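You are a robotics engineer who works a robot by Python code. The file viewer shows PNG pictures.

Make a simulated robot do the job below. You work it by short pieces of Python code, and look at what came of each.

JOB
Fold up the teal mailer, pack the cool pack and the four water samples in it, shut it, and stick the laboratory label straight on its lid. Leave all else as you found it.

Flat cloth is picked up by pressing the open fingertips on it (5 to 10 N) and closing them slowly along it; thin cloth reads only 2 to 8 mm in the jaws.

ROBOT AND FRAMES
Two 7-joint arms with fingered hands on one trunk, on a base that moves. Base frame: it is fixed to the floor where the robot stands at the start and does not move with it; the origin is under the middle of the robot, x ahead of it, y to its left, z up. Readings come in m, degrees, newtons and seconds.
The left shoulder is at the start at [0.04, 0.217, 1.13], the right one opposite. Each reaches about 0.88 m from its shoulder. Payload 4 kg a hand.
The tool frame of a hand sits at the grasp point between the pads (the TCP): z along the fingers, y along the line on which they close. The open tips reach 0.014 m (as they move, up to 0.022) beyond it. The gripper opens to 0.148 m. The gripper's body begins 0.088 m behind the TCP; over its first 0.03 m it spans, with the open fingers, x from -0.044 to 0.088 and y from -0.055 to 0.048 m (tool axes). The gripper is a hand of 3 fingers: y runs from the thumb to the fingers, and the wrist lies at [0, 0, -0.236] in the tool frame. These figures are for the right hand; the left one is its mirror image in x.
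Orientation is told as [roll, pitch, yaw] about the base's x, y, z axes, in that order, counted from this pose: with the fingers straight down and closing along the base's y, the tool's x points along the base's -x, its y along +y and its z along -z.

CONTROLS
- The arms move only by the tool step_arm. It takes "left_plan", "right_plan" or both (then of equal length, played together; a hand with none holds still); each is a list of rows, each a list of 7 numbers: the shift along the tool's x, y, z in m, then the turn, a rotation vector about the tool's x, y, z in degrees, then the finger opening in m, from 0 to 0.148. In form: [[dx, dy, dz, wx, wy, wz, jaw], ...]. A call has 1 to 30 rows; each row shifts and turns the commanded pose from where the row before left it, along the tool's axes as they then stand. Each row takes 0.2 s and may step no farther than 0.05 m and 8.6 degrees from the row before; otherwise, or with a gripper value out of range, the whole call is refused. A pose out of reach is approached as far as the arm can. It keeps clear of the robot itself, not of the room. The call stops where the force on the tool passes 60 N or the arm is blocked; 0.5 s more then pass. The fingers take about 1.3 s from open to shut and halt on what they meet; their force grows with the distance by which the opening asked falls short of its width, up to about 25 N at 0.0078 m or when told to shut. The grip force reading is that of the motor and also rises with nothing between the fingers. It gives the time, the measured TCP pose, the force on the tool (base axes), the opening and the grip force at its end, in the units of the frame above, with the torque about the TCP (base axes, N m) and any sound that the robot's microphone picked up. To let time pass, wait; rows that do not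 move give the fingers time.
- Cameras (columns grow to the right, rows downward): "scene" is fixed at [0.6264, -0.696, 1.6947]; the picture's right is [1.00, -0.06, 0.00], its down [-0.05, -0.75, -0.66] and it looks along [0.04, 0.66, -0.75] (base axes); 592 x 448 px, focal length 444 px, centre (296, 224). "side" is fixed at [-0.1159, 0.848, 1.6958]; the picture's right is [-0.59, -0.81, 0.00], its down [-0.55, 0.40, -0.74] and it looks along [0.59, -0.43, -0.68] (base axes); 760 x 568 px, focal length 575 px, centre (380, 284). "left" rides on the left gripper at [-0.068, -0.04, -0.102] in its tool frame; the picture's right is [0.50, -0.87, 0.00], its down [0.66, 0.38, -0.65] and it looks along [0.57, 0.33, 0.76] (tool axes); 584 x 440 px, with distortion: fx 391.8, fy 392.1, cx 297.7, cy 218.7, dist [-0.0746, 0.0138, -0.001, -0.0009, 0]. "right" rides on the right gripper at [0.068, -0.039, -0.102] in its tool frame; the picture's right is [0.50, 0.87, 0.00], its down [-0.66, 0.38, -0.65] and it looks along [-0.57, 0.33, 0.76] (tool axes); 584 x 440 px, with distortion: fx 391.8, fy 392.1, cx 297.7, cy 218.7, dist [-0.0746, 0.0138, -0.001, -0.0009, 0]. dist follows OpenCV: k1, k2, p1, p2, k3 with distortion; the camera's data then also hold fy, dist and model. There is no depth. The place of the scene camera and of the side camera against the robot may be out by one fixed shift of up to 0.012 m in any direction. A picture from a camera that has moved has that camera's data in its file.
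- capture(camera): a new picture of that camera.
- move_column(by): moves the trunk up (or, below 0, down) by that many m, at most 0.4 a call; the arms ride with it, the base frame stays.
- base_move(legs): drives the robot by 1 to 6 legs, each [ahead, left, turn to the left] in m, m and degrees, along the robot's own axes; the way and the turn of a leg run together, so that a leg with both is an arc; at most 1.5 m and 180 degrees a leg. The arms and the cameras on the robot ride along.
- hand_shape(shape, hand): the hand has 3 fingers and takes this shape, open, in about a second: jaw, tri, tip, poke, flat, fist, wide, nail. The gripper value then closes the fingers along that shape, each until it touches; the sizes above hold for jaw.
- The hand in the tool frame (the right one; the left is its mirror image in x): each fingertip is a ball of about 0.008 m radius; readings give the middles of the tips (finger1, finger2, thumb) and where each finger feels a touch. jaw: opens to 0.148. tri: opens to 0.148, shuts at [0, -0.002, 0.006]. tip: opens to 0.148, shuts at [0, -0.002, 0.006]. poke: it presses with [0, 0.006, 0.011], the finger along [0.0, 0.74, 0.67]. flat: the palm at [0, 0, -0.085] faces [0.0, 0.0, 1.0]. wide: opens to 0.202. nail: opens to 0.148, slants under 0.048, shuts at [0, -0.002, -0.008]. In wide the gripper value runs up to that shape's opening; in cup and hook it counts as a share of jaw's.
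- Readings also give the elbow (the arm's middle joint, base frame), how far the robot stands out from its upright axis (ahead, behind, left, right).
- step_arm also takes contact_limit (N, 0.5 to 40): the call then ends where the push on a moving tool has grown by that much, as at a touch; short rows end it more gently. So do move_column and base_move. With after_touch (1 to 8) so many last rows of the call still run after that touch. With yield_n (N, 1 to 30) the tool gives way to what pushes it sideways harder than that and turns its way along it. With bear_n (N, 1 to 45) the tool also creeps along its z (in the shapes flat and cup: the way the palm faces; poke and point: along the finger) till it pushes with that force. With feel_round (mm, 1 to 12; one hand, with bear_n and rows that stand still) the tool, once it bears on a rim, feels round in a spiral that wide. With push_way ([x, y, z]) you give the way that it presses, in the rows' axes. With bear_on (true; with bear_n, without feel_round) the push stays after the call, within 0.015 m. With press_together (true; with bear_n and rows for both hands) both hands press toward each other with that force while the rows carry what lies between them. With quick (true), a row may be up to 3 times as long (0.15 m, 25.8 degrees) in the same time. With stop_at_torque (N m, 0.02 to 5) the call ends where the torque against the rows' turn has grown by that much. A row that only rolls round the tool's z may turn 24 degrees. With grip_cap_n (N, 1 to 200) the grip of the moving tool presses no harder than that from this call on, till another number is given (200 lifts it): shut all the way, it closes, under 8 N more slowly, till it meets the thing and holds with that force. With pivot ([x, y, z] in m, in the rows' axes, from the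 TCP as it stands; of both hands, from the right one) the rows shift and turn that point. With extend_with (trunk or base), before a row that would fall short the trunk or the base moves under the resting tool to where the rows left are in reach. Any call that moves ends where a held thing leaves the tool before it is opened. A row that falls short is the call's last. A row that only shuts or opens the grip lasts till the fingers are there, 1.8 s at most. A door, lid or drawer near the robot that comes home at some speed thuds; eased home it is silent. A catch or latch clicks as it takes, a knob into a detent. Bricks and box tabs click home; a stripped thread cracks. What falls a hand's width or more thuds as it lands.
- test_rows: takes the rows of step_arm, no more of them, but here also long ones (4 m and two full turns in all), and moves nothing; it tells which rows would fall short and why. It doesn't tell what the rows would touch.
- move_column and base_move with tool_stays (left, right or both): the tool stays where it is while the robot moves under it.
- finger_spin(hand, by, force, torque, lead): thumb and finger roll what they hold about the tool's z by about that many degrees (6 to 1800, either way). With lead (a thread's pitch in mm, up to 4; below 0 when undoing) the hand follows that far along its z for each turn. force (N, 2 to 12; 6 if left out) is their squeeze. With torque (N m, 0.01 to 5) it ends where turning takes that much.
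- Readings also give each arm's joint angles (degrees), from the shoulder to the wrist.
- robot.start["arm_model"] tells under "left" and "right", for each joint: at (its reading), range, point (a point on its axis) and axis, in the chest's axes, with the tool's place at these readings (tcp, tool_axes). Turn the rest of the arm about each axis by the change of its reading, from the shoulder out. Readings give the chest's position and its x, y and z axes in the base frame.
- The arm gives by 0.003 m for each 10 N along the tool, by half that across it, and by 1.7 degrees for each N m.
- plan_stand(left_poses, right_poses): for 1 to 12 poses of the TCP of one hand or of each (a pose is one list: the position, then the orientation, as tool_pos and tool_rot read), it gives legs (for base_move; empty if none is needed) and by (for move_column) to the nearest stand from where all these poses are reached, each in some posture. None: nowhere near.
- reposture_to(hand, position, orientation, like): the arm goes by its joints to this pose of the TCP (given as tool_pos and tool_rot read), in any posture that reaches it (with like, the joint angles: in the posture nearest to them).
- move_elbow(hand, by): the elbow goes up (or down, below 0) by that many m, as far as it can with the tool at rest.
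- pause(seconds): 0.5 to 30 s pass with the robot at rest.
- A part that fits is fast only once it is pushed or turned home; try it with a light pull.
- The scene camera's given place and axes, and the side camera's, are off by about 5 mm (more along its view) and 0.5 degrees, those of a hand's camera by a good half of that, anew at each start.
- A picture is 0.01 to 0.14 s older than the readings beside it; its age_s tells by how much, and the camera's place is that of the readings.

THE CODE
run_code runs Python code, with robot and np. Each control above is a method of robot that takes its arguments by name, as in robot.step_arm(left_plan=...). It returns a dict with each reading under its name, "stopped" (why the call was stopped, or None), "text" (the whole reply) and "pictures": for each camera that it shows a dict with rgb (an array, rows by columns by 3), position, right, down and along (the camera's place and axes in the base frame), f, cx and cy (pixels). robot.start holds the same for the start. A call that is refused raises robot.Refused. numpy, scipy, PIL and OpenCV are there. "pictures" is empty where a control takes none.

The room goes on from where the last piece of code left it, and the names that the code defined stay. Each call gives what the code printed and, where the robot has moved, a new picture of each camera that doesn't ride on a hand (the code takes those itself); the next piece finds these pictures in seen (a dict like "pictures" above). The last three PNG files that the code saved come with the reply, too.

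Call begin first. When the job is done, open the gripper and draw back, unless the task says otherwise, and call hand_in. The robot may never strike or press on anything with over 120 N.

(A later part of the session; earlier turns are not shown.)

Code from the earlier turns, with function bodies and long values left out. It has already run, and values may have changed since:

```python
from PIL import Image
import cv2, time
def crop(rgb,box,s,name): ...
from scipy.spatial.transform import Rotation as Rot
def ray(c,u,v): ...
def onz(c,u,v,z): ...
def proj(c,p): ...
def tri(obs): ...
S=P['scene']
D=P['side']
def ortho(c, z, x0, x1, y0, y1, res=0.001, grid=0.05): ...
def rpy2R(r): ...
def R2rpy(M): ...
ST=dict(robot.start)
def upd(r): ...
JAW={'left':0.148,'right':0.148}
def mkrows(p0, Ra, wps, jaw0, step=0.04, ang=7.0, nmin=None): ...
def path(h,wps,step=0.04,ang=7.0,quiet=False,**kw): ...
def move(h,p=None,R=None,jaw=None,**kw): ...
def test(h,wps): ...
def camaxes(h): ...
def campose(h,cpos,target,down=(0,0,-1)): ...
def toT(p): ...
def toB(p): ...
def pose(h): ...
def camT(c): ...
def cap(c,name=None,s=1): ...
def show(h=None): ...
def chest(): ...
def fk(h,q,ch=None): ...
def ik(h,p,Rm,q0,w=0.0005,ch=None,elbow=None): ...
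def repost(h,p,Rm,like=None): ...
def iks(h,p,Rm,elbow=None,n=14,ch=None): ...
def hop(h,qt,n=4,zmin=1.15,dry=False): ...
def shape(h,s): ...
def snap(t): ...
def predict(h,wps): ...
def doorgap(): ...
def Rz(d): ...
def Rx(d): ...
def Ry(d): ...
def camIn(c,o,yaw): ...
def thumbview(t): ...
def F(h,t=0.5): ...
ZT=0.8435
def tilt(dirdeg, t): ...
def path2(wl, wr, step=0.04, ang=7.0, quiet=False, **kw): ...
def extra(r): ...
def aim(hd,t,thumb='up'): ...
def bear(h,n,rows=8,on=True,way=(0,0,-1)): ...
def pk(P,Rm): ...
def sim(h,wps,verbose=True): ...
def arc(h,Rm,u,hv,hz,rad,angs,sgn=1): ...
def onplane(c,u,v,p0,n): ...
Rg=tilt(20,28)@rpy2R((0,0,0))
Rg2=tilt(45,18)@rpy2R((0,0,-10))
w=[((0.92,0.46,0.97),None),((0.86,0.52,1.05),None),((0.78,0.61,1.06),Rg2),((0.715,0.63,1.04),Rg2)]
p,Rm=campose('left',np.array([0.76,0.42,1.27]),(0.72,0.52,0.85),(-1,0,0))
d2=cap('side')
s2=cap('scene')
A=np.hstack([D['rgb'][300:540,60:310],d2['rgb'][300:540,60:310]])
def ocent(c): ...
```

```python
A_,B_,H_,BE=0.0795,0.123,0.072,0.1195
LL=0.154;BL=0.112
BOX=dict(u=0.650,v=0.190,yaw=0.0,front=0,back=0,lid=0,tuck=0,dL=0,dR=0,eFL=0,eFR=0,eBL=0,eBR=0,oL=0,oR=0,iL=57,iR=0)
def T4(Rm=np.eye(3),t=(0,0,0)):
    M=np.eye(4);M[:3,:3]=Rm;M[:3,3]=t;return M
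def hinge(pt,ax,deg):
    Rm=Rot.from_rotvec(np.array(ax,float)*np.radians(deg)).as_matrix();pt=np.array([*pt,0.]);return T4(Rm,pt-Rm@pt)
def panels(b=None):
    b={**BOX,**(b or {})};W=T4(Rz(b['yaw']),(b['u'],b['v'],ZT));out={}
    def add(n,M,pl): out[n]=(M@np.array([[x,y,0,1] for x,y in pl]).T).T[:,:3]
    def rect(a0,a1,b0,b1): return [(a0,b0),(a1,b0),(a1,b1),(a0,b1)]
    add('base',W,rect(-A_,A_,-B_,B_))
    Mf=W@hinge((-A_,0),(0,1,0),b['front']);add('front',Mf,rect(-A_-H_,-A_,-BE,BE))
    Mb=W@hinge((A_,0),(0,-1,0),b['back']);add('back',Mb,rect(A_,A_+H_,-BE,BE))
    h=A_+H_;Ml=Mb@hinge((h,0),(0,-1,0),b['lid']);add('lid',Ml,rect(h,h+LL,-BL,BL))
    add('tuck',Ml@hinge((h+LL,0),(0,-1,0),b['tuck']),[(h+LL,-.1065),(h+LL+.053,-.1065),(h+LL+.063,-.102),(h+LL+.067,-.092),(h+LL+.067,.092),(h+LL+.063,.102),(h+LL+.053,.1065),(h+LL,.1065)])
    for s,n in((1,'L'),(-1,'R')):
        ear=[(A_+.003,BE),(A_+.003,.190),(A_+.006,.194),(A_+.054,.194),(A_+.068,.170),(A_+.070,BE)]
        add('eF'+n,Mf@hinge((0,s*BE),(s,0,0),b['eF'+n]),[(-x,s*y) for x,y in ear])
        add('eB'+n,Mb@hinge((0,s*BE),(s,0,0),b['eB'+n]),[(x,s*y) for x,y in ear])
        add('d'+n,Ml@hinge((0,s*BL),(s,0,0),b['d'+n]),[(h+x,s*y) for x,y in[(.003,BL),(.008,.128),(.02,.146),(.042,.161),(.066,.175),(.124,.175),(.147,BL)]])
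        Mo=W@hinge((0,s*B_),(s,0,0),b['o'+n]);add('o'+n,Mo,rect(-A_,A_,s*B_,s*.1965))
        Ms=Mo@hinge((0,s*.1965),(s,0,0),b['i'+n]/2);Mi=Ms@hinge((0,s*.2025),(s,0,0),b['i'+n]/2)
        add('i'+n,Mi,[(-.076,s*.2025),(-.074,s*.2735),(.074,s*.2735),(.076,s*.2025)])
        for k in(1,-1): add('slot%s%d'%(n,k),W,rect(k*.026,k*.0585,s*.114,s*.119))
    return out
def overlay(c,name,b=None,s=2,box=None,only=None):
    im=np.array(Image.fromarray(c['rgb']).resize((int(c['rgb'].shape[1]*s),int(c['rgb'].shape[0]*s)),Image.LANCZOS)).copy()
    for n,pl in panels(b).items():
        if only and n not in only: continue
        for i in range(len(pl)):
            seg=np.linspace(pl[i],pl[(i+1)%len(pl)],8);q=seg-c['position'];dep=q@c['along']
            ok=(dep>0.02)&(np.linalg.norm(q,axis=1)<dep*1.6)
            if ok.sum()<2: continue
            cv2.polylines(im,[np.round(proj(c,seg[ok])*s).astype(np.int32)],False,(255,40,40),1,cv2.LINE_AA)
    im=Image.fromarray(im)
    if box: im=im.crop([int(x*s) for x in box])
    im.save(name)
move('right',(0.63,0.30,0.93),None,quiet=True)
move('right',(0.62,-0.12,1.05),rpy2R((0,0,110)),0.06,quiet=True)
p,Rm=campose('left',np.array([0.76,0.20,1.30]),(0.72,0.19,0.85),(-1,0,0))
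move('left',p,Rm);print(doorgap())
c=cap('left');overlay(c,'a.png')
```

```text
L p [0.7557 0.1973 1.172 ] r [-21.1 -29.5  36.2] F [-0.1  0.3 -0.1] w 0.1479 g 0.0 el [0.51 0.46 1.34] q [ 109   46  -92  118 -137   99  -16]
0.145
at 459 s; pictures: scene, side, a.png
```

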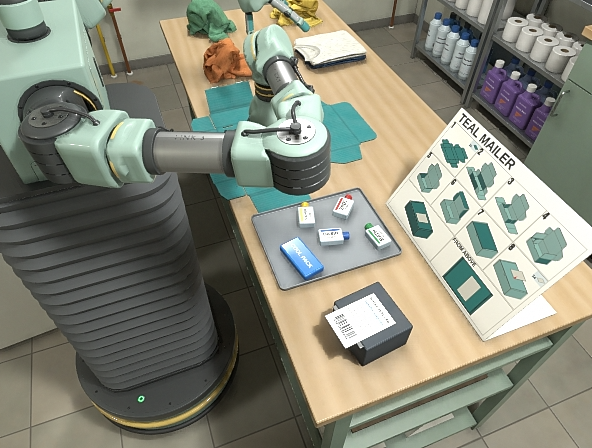

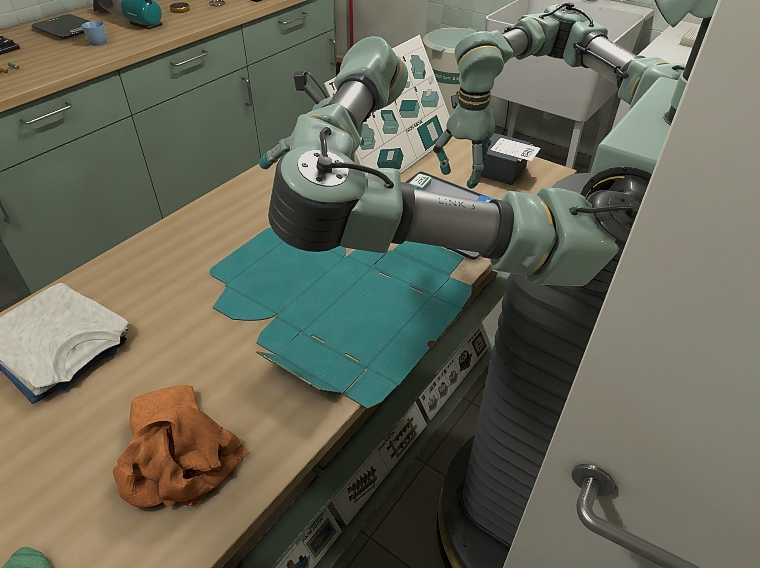

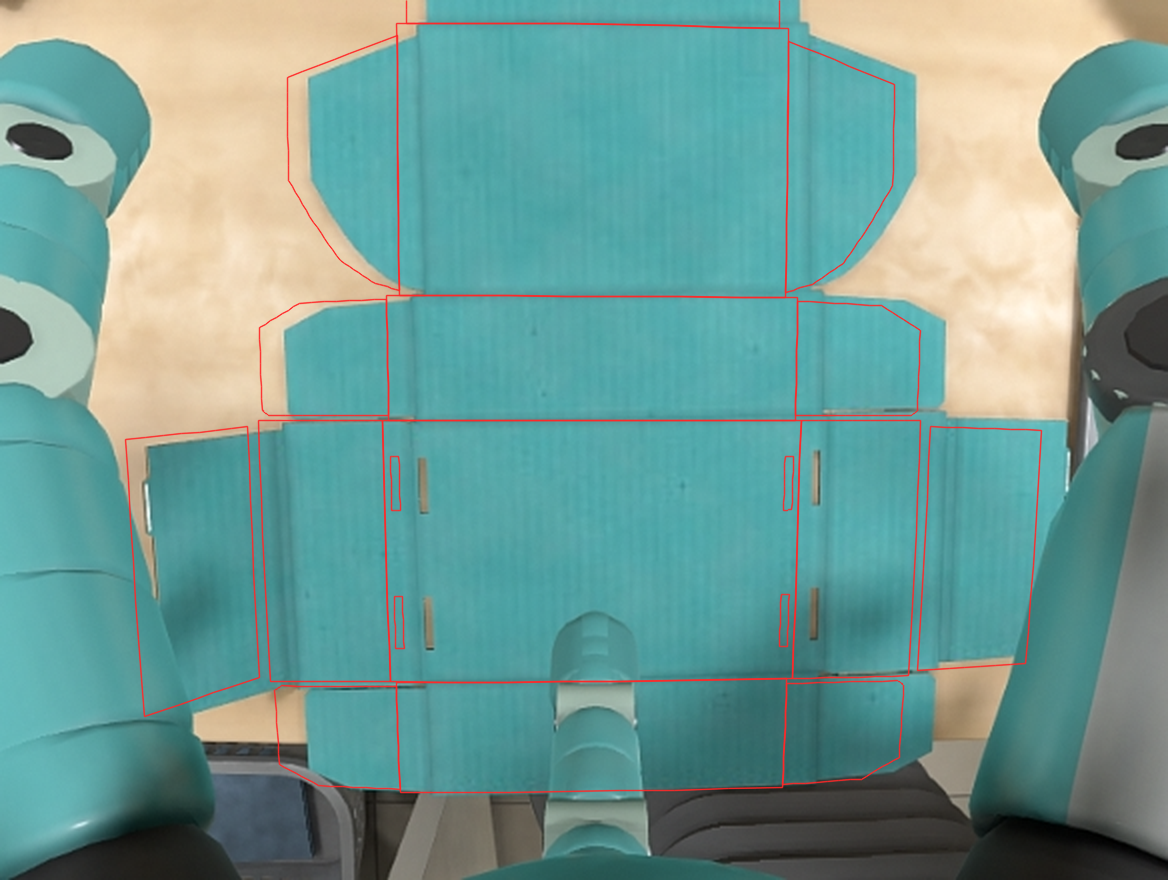

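```python
BOX.update(u=0.651,v=0.1735,yaw=1.0)
def hold(h,p,Rm,jaw,n=18,above=0.03):
    move(h,np.array(p)+[0,0,above],Rm,jaw,quiet=True)
    r=move(h,np.array(p)-[0,0,0.01],Rm,step=0.002,contact_limit=4,quiet=True)
    r=bear(h,n,rows=6);show(h);print('   touch',r.get(h+'_touch'))
def up(h,d=0.03,**kw):
    p,Rm=pose(h);return move(h,p+[0,0,d],None,step=0.01,quiet=True,**kw)
Rg=rpy2R((0,0,-75))
move('left',(0.62,0.30,1.08),rpy2R((0,0,0)),quiet=True)
shape('left','poke');JAW['left']=0
w=[((0.50,0.27,0.98),Rg),(pk((0.478,0.25,0.9),Rg),Rg),(pk((0.478,0.25,0.828),Rg),Rg)]
sim('left',w+[(pk((0.51,0.25,0.828),Rg),Rg),(pk((0.585,0.25,0.905),Rg),Rg)])
move('right',(0.675,0.11,0.95),rpy2R((0,0,90)),0.06,quiet=True)
hold('right',(0.675,0.11,0.858),rpy2R((0,0,90)),0.06,n=18,above=0.015)
```

```text
q [ 108   63 -121  142 -121   89 -113] el [0.43 0.53 1.29] err 0.007
   q [  97   56 -129  142 -134   79  -98] el [0.47 0.5  1.26] err 0.009
   q [  84   53 -131  139 -151   77  -91] el [0.48 0.49 1.2 ] err 0.000
   q [  86   52 -129  133 -144   74  -95] el [0.49 0.49 1.21] err 0.000
   q [  98   51 -124  126 -124   77 -111] el [0.49 0.48 1.27] err 0.000
  worst 0.009 doorgap 0.114 | left hand would fall short: row 1, 2 (row 1: joint 4 at its end (1 is at the shoulder); short by 0.007 m and 3.0 degrees; another posture of the arm reaches the last pose; with extend_with the robot looks for a place from which the rows are in reach)
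STOPPED stopped in row 11 (right hand): the force on the tool changed by as much as was asked; the commanded pose now lies on the row's line, as far along as the tool got
R p [0.6749 0.1116 0.8575] r [ 0.   0.1 90.3] F [-0.2 -1.1 18.3] w 0.0608 g 0.1 el [ 0.59 -0.15  1.14] q [  73   -6  -95   71 -135   98   48]
   touch [[0.0318, 0.019, 0.0153], [-0.0319, 0.0175, 0.0141], None]
at 470 s; pictures: scene, side
```

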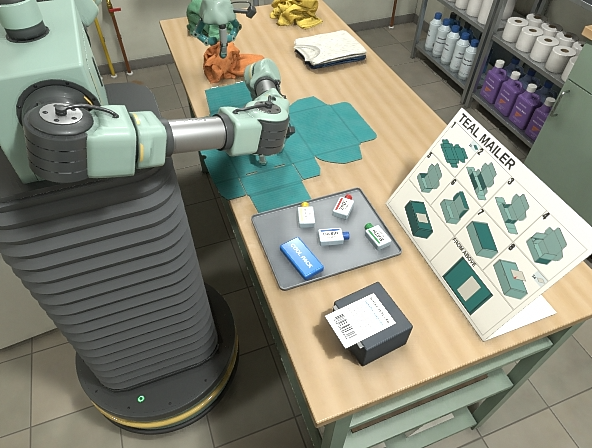

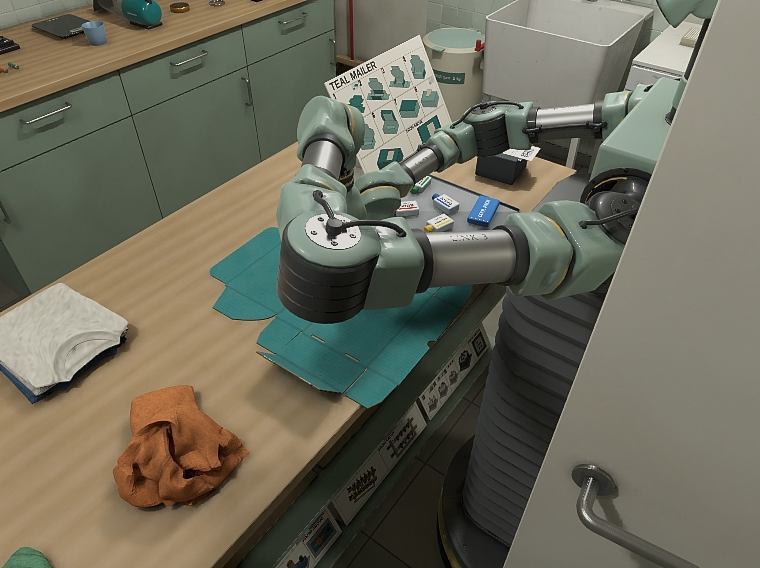

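```python
w=[((0.54,0.27,0.95),Rg),(pk((0.484,0.26,0.868),Rg),Rg),(pk((0.482,0.26,0.828),Rg),Rg)]
sim('left',w,False)
path('left',w[:2],step=0.02);print(doorgap())
path('left',w[2:],step=0.005,contact_limit=4);print(doorgap())
move('left',pk((0.512,0.26,0.828),Rg),Rg,step=0.004,contact_limit=4)
c=cap('left','a.png',1.5)
```

```text
worst 0.000 doorgap 0.117 | every row is in reach
L p [0.4822 0.2599 0.8748] r [ -0.1   0.1 -74.7] F [-0.7  0.5  0.9] w 0.0001 g 0.2 el [0.45 0.52 1.22] q [  84   59 -120  142 -146   85 -100]
0.121
L p [0.4833 0.2612 0.834 ] r [  0.1   0.1 -75.3] F [0.1 0.6 0.7] w 0.0001 g 0.1 el [0.45 0.51 1.19] q [  78   57 -122  137 -151   81  -99]
0.122
  > stopped in row 7 (left hand): the force on the tool changed by as much as was asked; the commanded pose now lies on the row's line, as far along as the tool got
STOPPED stopped in row 7 (left hand): the force on the tool changed by as much as was asked; the commanded pose now lies on the row's line, as far along as the tool got
L p [0.5051 0.2586 0.8323] r [  0.1  -0.1 -74.9] F [-4.   0.  -0.7] w 0.0001 g 0.1 el [0.46 0.5  1.19] q [  78   56 -120  133 -147   80 -101]
at 478 s; pictures: scene, side, a.png
```

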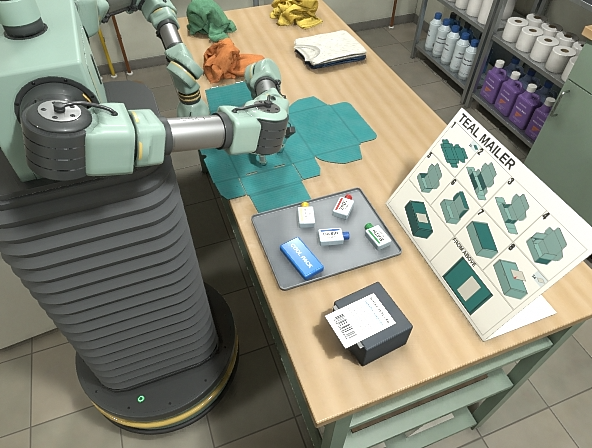

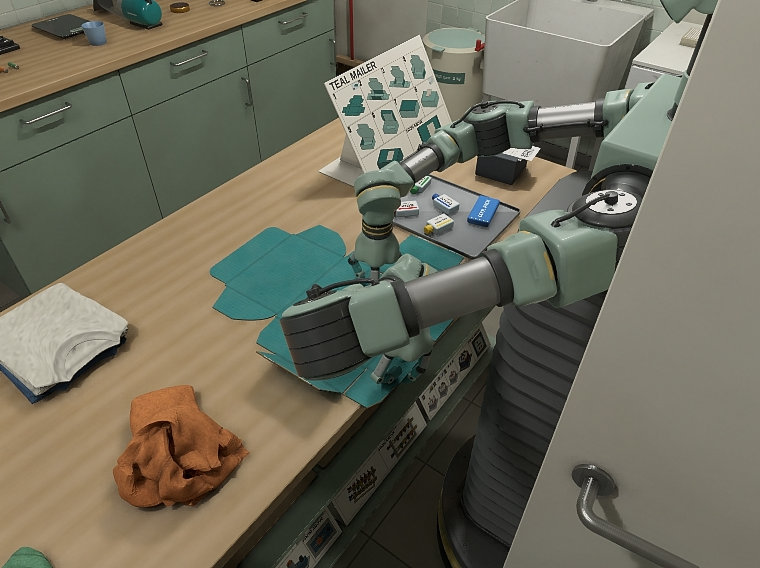

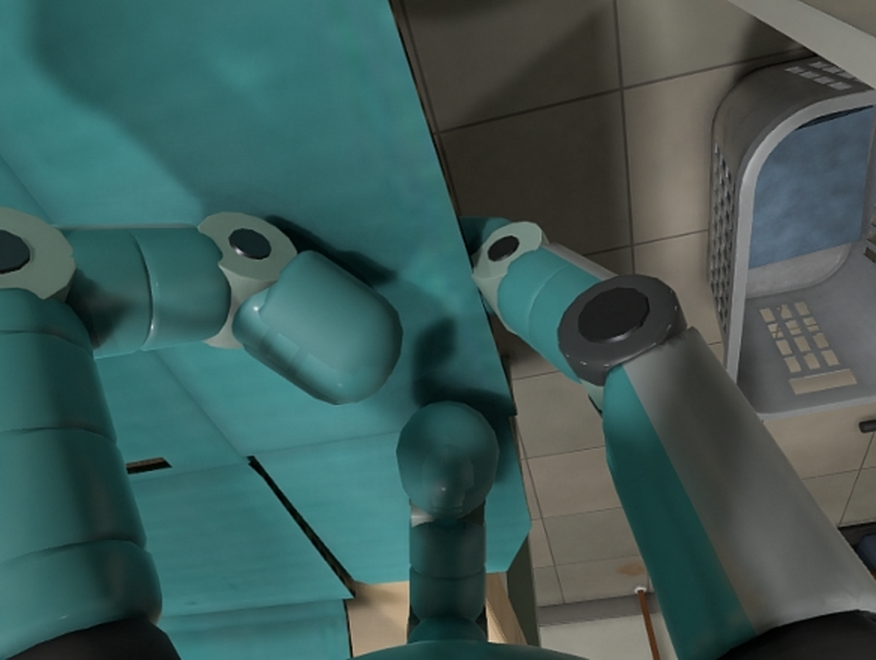

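```python
def arcU(Rm,v,hu,hz,ra,sgn): return [(pk((hu+sgn*r*np.cos(np.radians(a)),v,hz+r*np.sin(np.radians(a))),Rm),Rm) for r,a in ra]
r=path('left',arcU(Rg,0.26,0.570,0.8435,[(0.067,-5),(0.066,5),(0.065,15),(0.064,25),(0.063,35)],-1),step=0.006,contact_limit=10);print(F('left'))
c=cap('left','a.png',1.5)
if not r['stopped']:
    r=path('left',arcU(Rg,0.26,0.570,0.8435,[(0.062,45),(0.061,55),(0.06,65),(0.06,75),(0.06,85),(0.06,95),(0.06,102)],-1),step=0.006,contact_limit=10);print(F('left'))
    c=cap('left');overlay(c,'b.png',dict(front=112),1.5)
    c=cap('right');overlay(c,'c.png',dict(front=112),1.5)
```

```text
L p [0.5181 0.2602 0.888 ] r [  0.1  -0.1 -74.8] F [-1.2 -0.  -5.3] w 0.0001 g 0.0 el [0.46 0.51 1.23] q [  87   58 -118  137 -139   84 -106]
[-0.5  -0.57 -4.6 ]
L p [0.5814 0.2603 0.9098] r [ -0.1   0.  -74.9] F [-4.9 -0.4  0.3] w 0.0001 g 0.0 el [0.47 0.5  1.24] q [  91   55 -114  126 -128   84 -116]
[-3.99  0.35 -0.5 ]
at 486 s; pictures: scene, side, a.png, b.png, c.png
```

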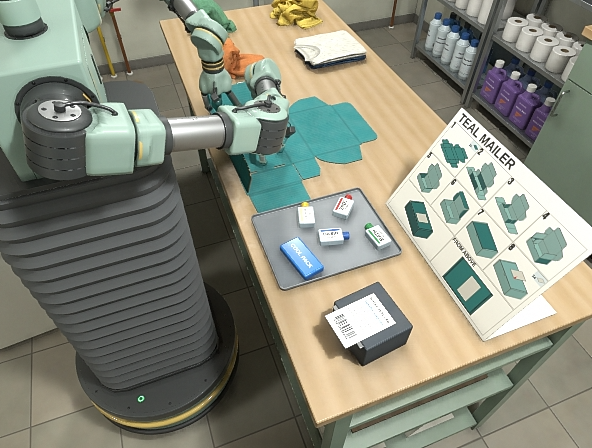

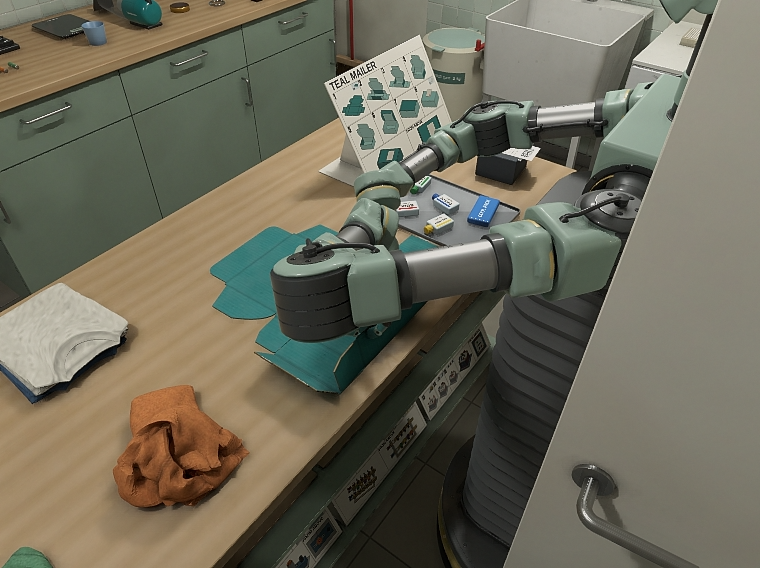

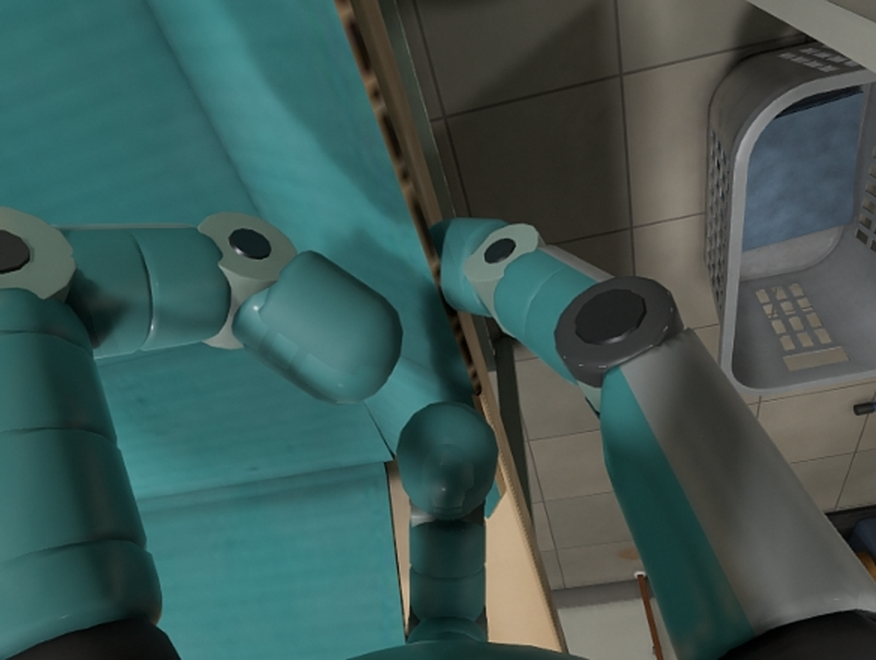

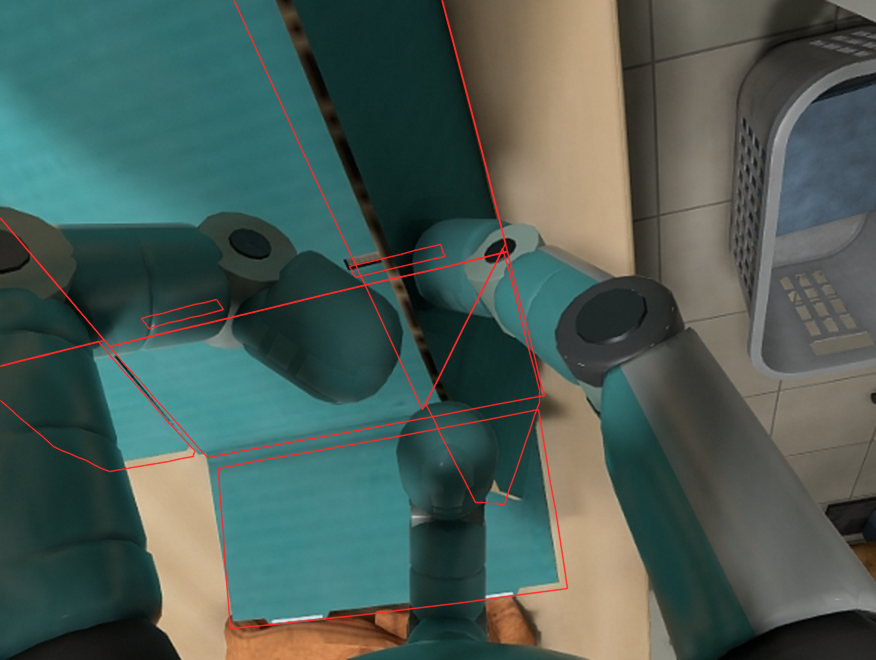

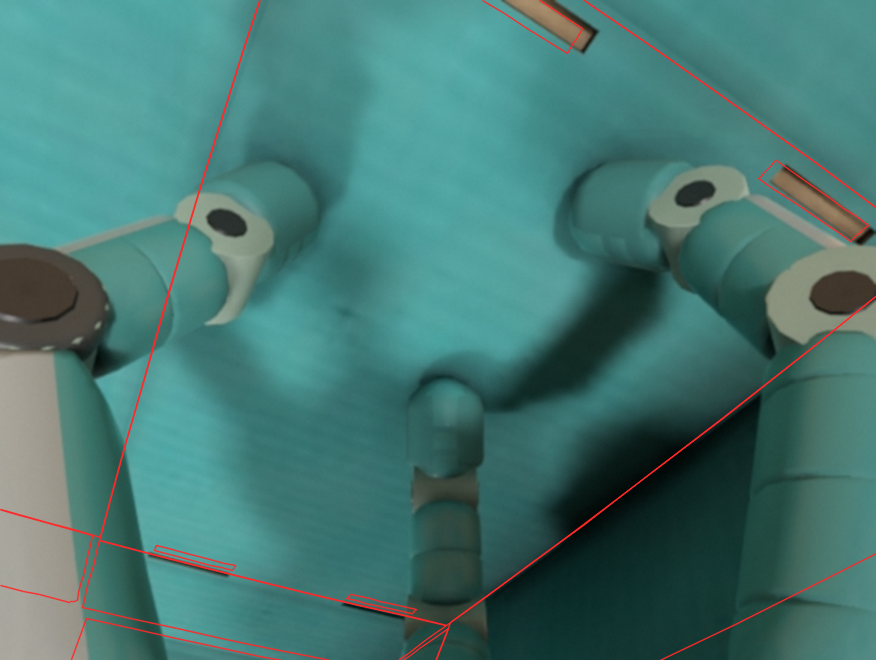

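```python
def fitang(c,px,key,pan,edge,rng_=(0,150),b=None):
    best=None
    for a in np.arange(*rng_,0.5):
        pl=panels({**(b or {}),key:a})[pan];seg=np.linspace(pl[edge[0]],pl[edge[1]],200)
        if ((seg-c['position'])@c['along']).max()<0.02: continue
        q=seg-c['position'];ok=np.linalg.norm(q,axis=1)<(q@c['along'])*1.6
        if ok.sum()<2: continue
        uv=proj(c,seg[ok]);e=np.mean([np.linalg.norm(uv-np.array(p),axis=1).min() for p in px])
        if best is None or e<best[1]: best=(float(a),float(e))
    return best
cL=cap('left');print('held',fitang(cL,[(278/1.5,0),(380/1.5,265/1.5)],'front','front',(0,3),(60,150)))
move('left',pk((0.535,0.26,0.90),Rg),Rg,step=0.006,quiet=True)
robot.pause(seconds=1.0)
c=cap('left');overlay(c,'b.png',dict(front=85),1.5)
```

```text
held (106.0, 2.9798951331890255)
at 489 s; pictures: scene, side, b.png
```

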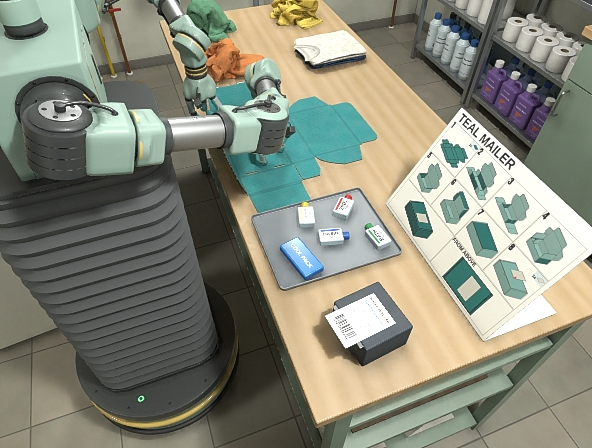

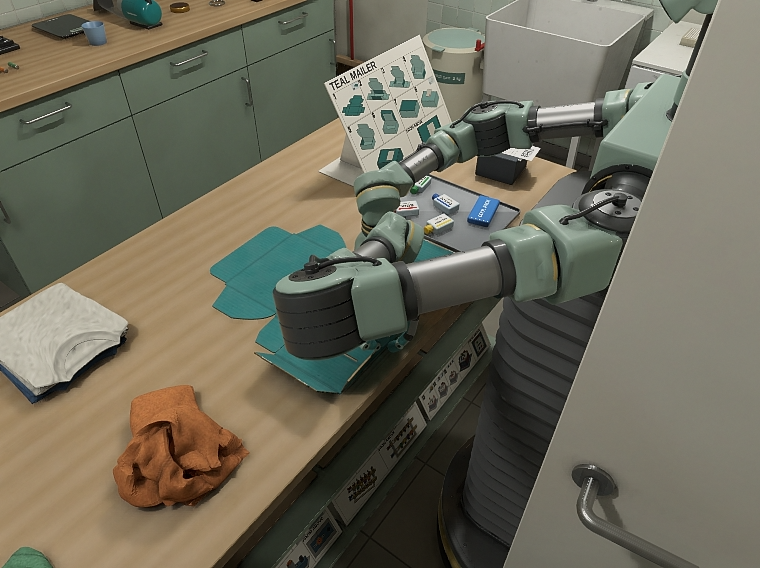

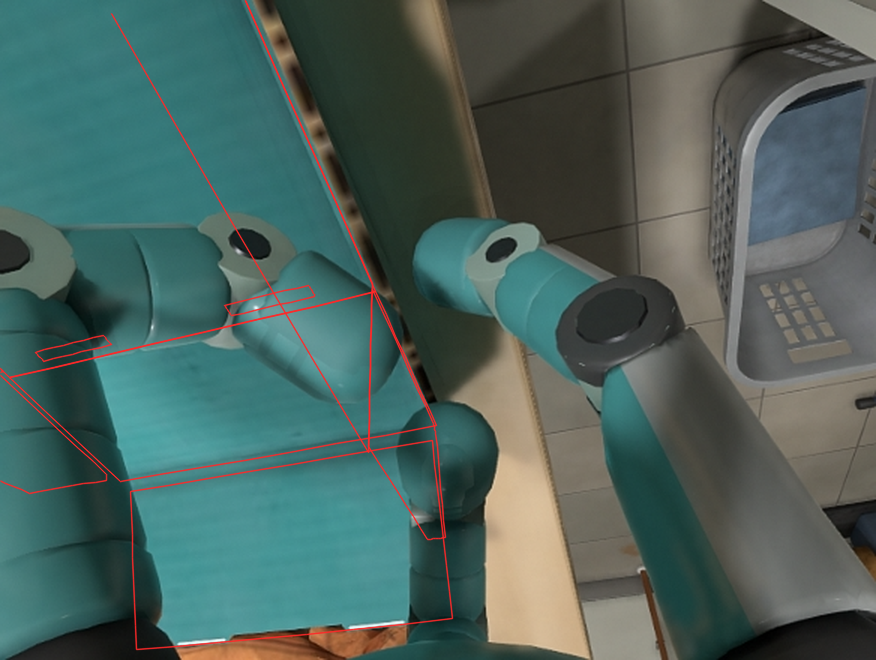

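```python
print('rest',fitang(c,[(254/1.5,0),(350/1.5,232/1.5)],'front','front',(0,3),(30,150)))
robot.pause(seconds=5.0)
c=cap('left');overlay(c,'b.png',dict(front=70),1.5)
```

```text
rest (70.0, 2.099329144743918)
at 494 s; pictures: scene, side, b.png
```

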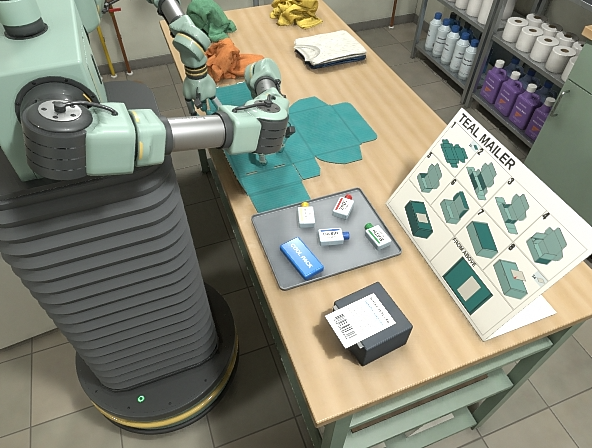

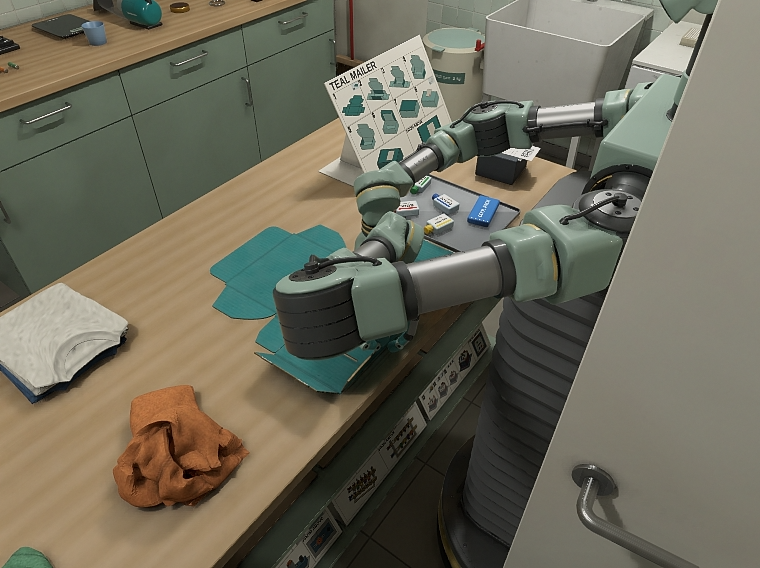

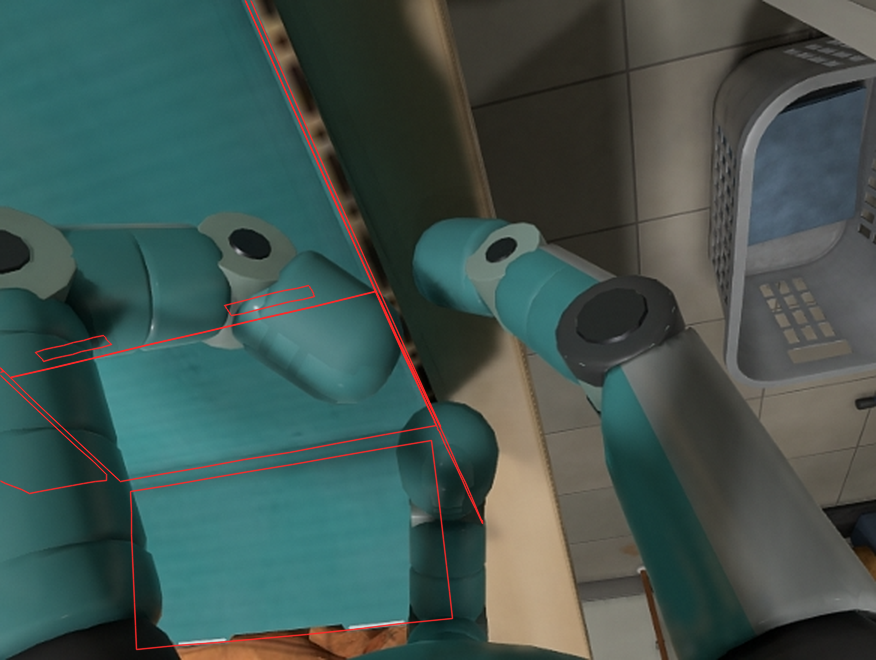

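```python
r=path('left',arcU(Rg,0.26,0.570,0.8435,[(0.06,75),(0.06,90),(0.06,102),(0.06,112),(0.06,120),(0.06,126)],-1),step=0.008,contact_limit=12);print(F('left',2.0))
cL=cap('left');overlay(cL,'a.png',dict(front=130),1.5)
path('left',arcU(Rg,0.26,0.570,0.8435,[(0.06,110),(0.06,90),(0.06,65)],-1),step=0.008,quiet=True)
c=cap('left');overlay(c,'b.png',dict(front=90),1.5)
```

```text
L p [0.6005 0.2602 0.8992] r [ -0.3  -0.1 -75.4] F [-5.7  2.1  2.2] w 0.0001 g 0.1 el [0.48 0.49 1.24] q [  90   53 -114  121 -126   83 -119]
[-5.2   1.79  1.  ]
at 502 s; pictures: scene, side, a.png, b.png
```

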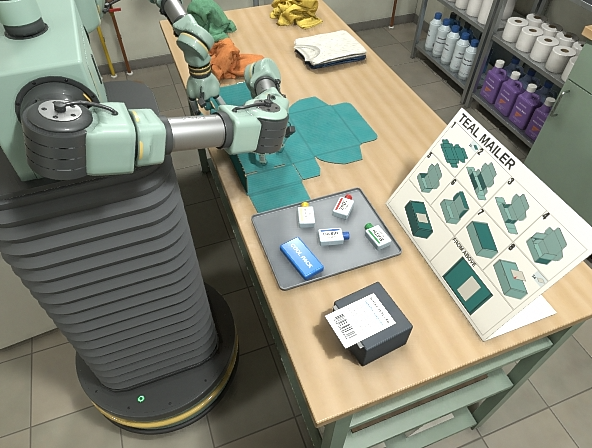

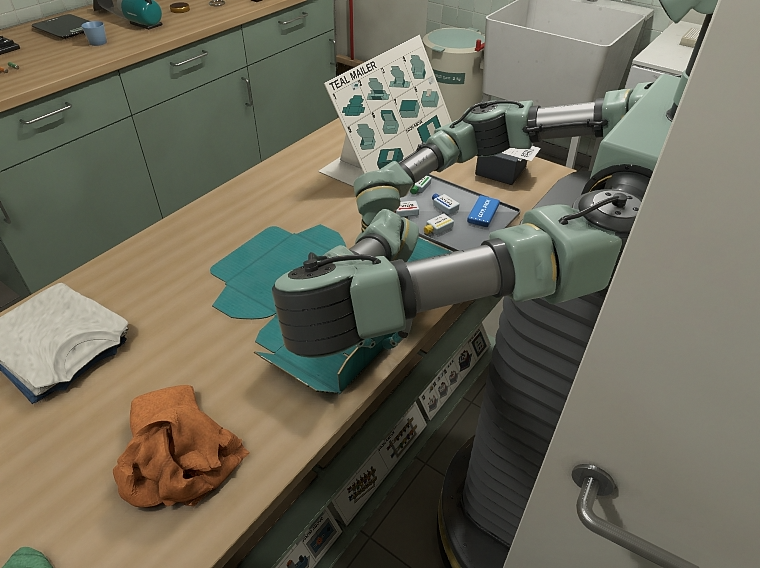

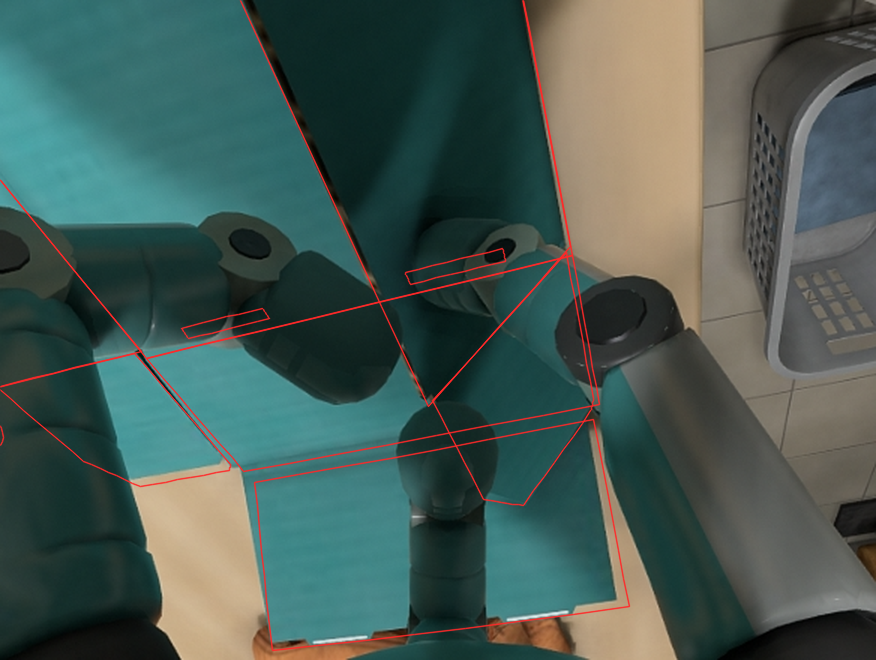

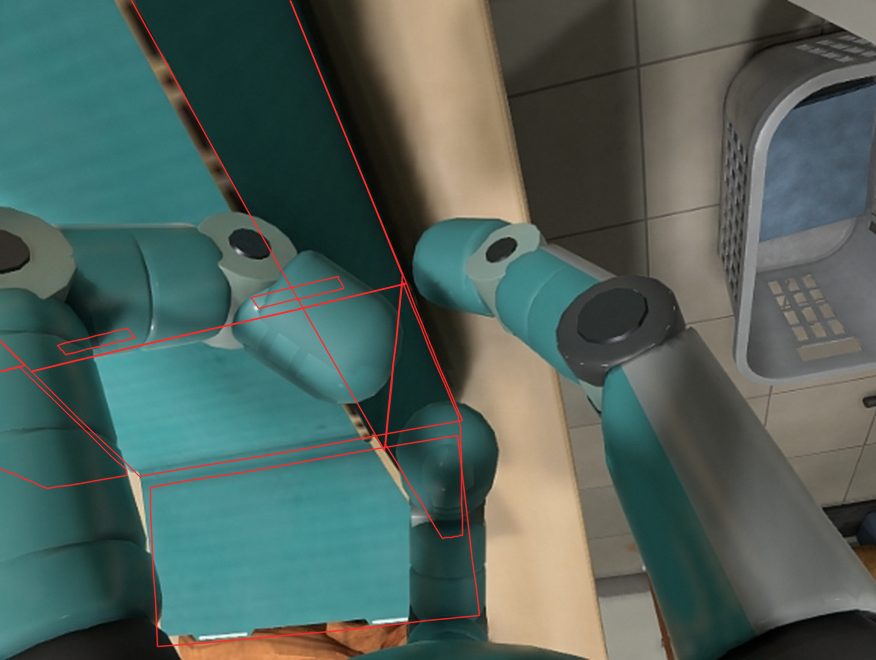

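```python
BOX.update(front=91)
def bw(a,b,z=0.0): return np.array([BOX['u'],BOX['v'],ZT])+Rz(BOX['yaw'])@np.array([a,b,z])
up('left',0.07)
Rg=aim(-56,32,'down');P0=bw(0.185-0.56*0.02,0.155+0.83*0.02);print(P0,R2rpy(Rg))
w=[((0.66,0.36,1.0),rpy2R((0,0,20))),((0.74,0.38,1.0),rpy2R((0,0,130))),(pk(P0+[0,0,0.1],Rg),Rg),(pk(P0+[0,0,0.02],Rg),Rg)]
sim('left',w)
Rg_=aim(-20,32,'down')
w2=[((0.66,0.36,1.0),rpy2R((0,0,-70))),(pk(P0+[0,0,0.1],Rg_),Rg_),(pk(P0+[0,0,0.02],Rg_),Rg_)]
sim('left',w2)
w2=[((0.66,0.36,1.0),rpy2R((0,0,-70))),(pk(P0+[0,0,0.1],Rg),Rg),(pk(P0+[0,0,0.02],Rg),Rg)]
sim('left',w2)
```

```text
[0.8218 0.3481 0.8435] [  32.    0. -146.]
   q [  96   62 -103  106 -119   99  -57] el [0.44 0.53 1.27] err 0.000
   q [  87   54  -90   84 -125  107   36] el [0.48 0.49 1.25] err 0.000
   q [  63   51  -60   68 -108   81  109] el [0.47 0.48 1.15] err 0.000
   q [  56   47  -59   59 -106   73  103] el [0.47 0.46 1.12] err 0.000
  worst 0.000 doorgap 0.116 | every row is in reach
   q [ 104   61 -114  106 -114   93 -145] el [0.44 0.52 1.29] err 0.000
   q [  94   56 -118   90 -110   41 -170] el [0.47 0.5  1.26] err 0.000
   q [  84   52 -117   83 -112   31 -166] el [0.48 0.49 1.22] err 0.000
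  worst 0.000 doorgap 0.117 | every row is in reach
   q [ 104   61 -114  106 -114   93 -145] el [0.44 0.52 1.29] err 0.000
   q [ 107   51 -145   95 -113   13 -170] el [0.48 0.49 1.3 ] err 0.025
   q [  96   47 -145   86 -111    4 -170] el [0.51 0.47 1.26] err 0.022
  worst 0.025 doorgap 0.117 | left hand would fall short: row 2, 3 (row 2: joint 7 at its end (1 is at the shoulder); short by 0.095 m and 46.0 degrees; another posture of the arm reaches the last pose; with extend_with the robot looks for a place from which the rows are in reach)
at 504 s; pictures: scene, side
```

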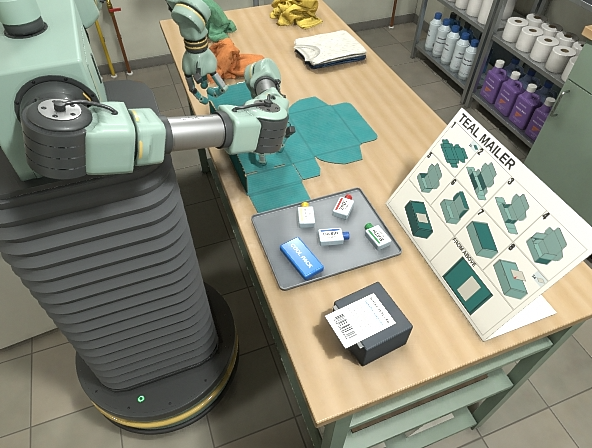

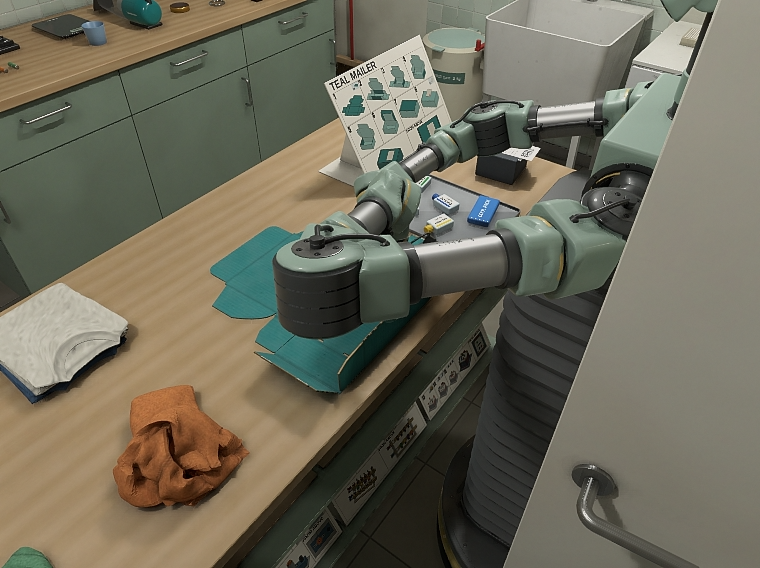

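```python
Rg=aim(-46,32,'down')
w=[((0.66,0.36,1.0),rpy2R((0,0,20))),((0.74,0.38,1.0),rpy2R((0,0,130))),(pk(P0+[0,0,0.1],Rg),Rg),(pk(P0+[0,0,0.02],Rg),Rg)]
path('left',w,step=0.025)
r=move('left',pk(P0+[0,0,-0.005],Rg),Rg,step=0.002,contact_limit=2.5);print(r.get('left_touch'))
c=cap('left');overlay(c,'a.png',None,1.5,only=['dL','eBL'])
```

```text
L p [0.8203 0.3513 0.8668] r [  31.9    0.2 -135.9] F [ 0.5 -0.6 -0.7] w 0.0001 g 0.0 el [0.45 0.48 1.11] q [  51   49  -55   69 -113   68  122]
  > stopped in row 11 (left hand): the force on the tool changed by as much as was asked; the commanded pose now lies on the row's line, as far along as the tool got
STOPPED stopped in row 11 (left hand): the force on the tool changed by as much as was asked; the commanded pose now lies on the row's line, as far along as the tool got
L p [0.8184 0.3518 0.8524] r [  31.9    0.2 -135.9] F [0.1 1.3 1.8] w 0.0001 g 0.1 el [0.45 0.47 1.1 ] q [  50   48  -55   68 -113   67  121]
[None, None, [0.0005, -0.0026, 0.0124]]
at 517 s; pictures: scene, side, a.png
```

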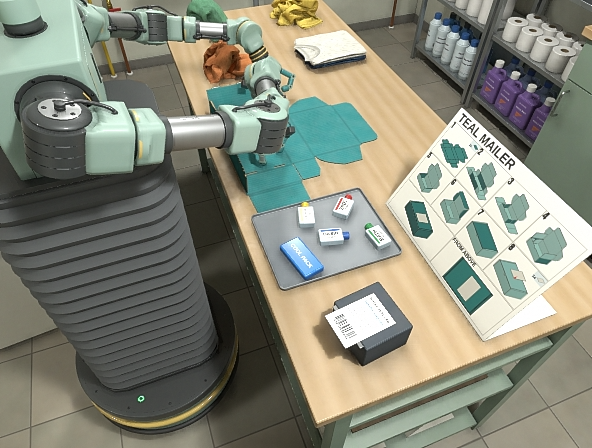

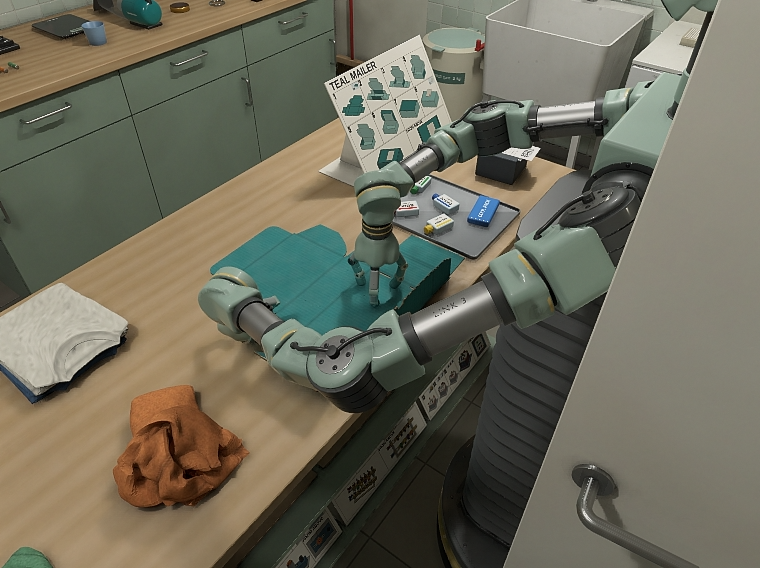

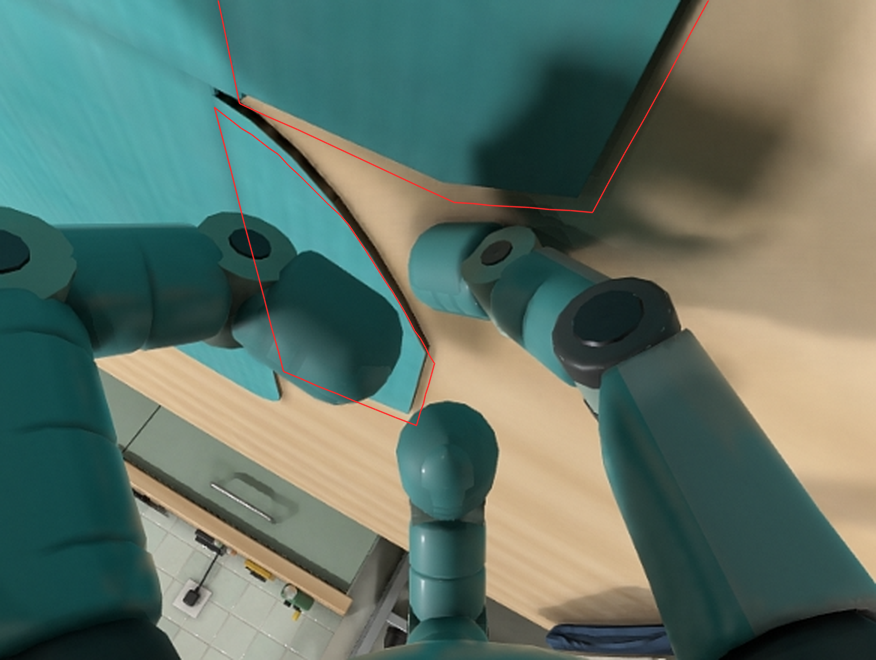

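```python
d=np.array([np.cos(np.radians(-50)),np.sin(np.radians(-50)),0])
for i in range(6):
    p,Rm=pose('left')
    r=move('left',p+d*0.005,None,step=0.0025,bear_n=2.5,push_way=[float(x) for x in Rm.T@np.array([0,0,-1.])],quiet=True)
    f=F('left');print(pose('left')[0],f,r.get('left_touch'),r['left_fingertips'][2])
    if np.linalg.norm(f[:2])>6: break
c=cap('left');overlay(c,'a.png',None,1.5,only=['dL','eBL'])
```

```text
[0.8204 0.3492 0.8518] [-1.31  1.48  3.9 ] [None, None, [-0.0003, -0.0037, 0.0119]] [0.0001, -0.0007, 0.0066]
[0.8243 0.3456 0.8536] [-0.55  1.86  2.5 ] [None, None, [-0.0002, -0.0045, 0.0131]] [-0.0001, -0.0005, 0.0054]
[0.827  0.3409 0.8521] [-0.95  0.31  2.2 ] [None, None, [-0.0005, -0.0038, 0.0119]] [-0.0002, -0.0003, 0.0063]
[0.8292 0.3377 0.853 ] [-0.57  0.5   3.6 ] [None, None, [0.0004, -0.0041, 0.0117]] [-0.0002, -0.0003, 0.0063]
[0.8323 0.3341 0.8535] [-2.52  2.61  4.1 ] [None, None, [-0.0012, -0.0034, 0.0127]] [0.0004, -0.0007, 0.0062]
[0.8362 0.3316 0.854 ] [-1.93  3.78  3.7 ] [None, None, [-0.0023, -0.0015, 0.0143]] [-0.0006, -0.001, 0.0073]
at 526 s; pictures: scene, side, a.png
```

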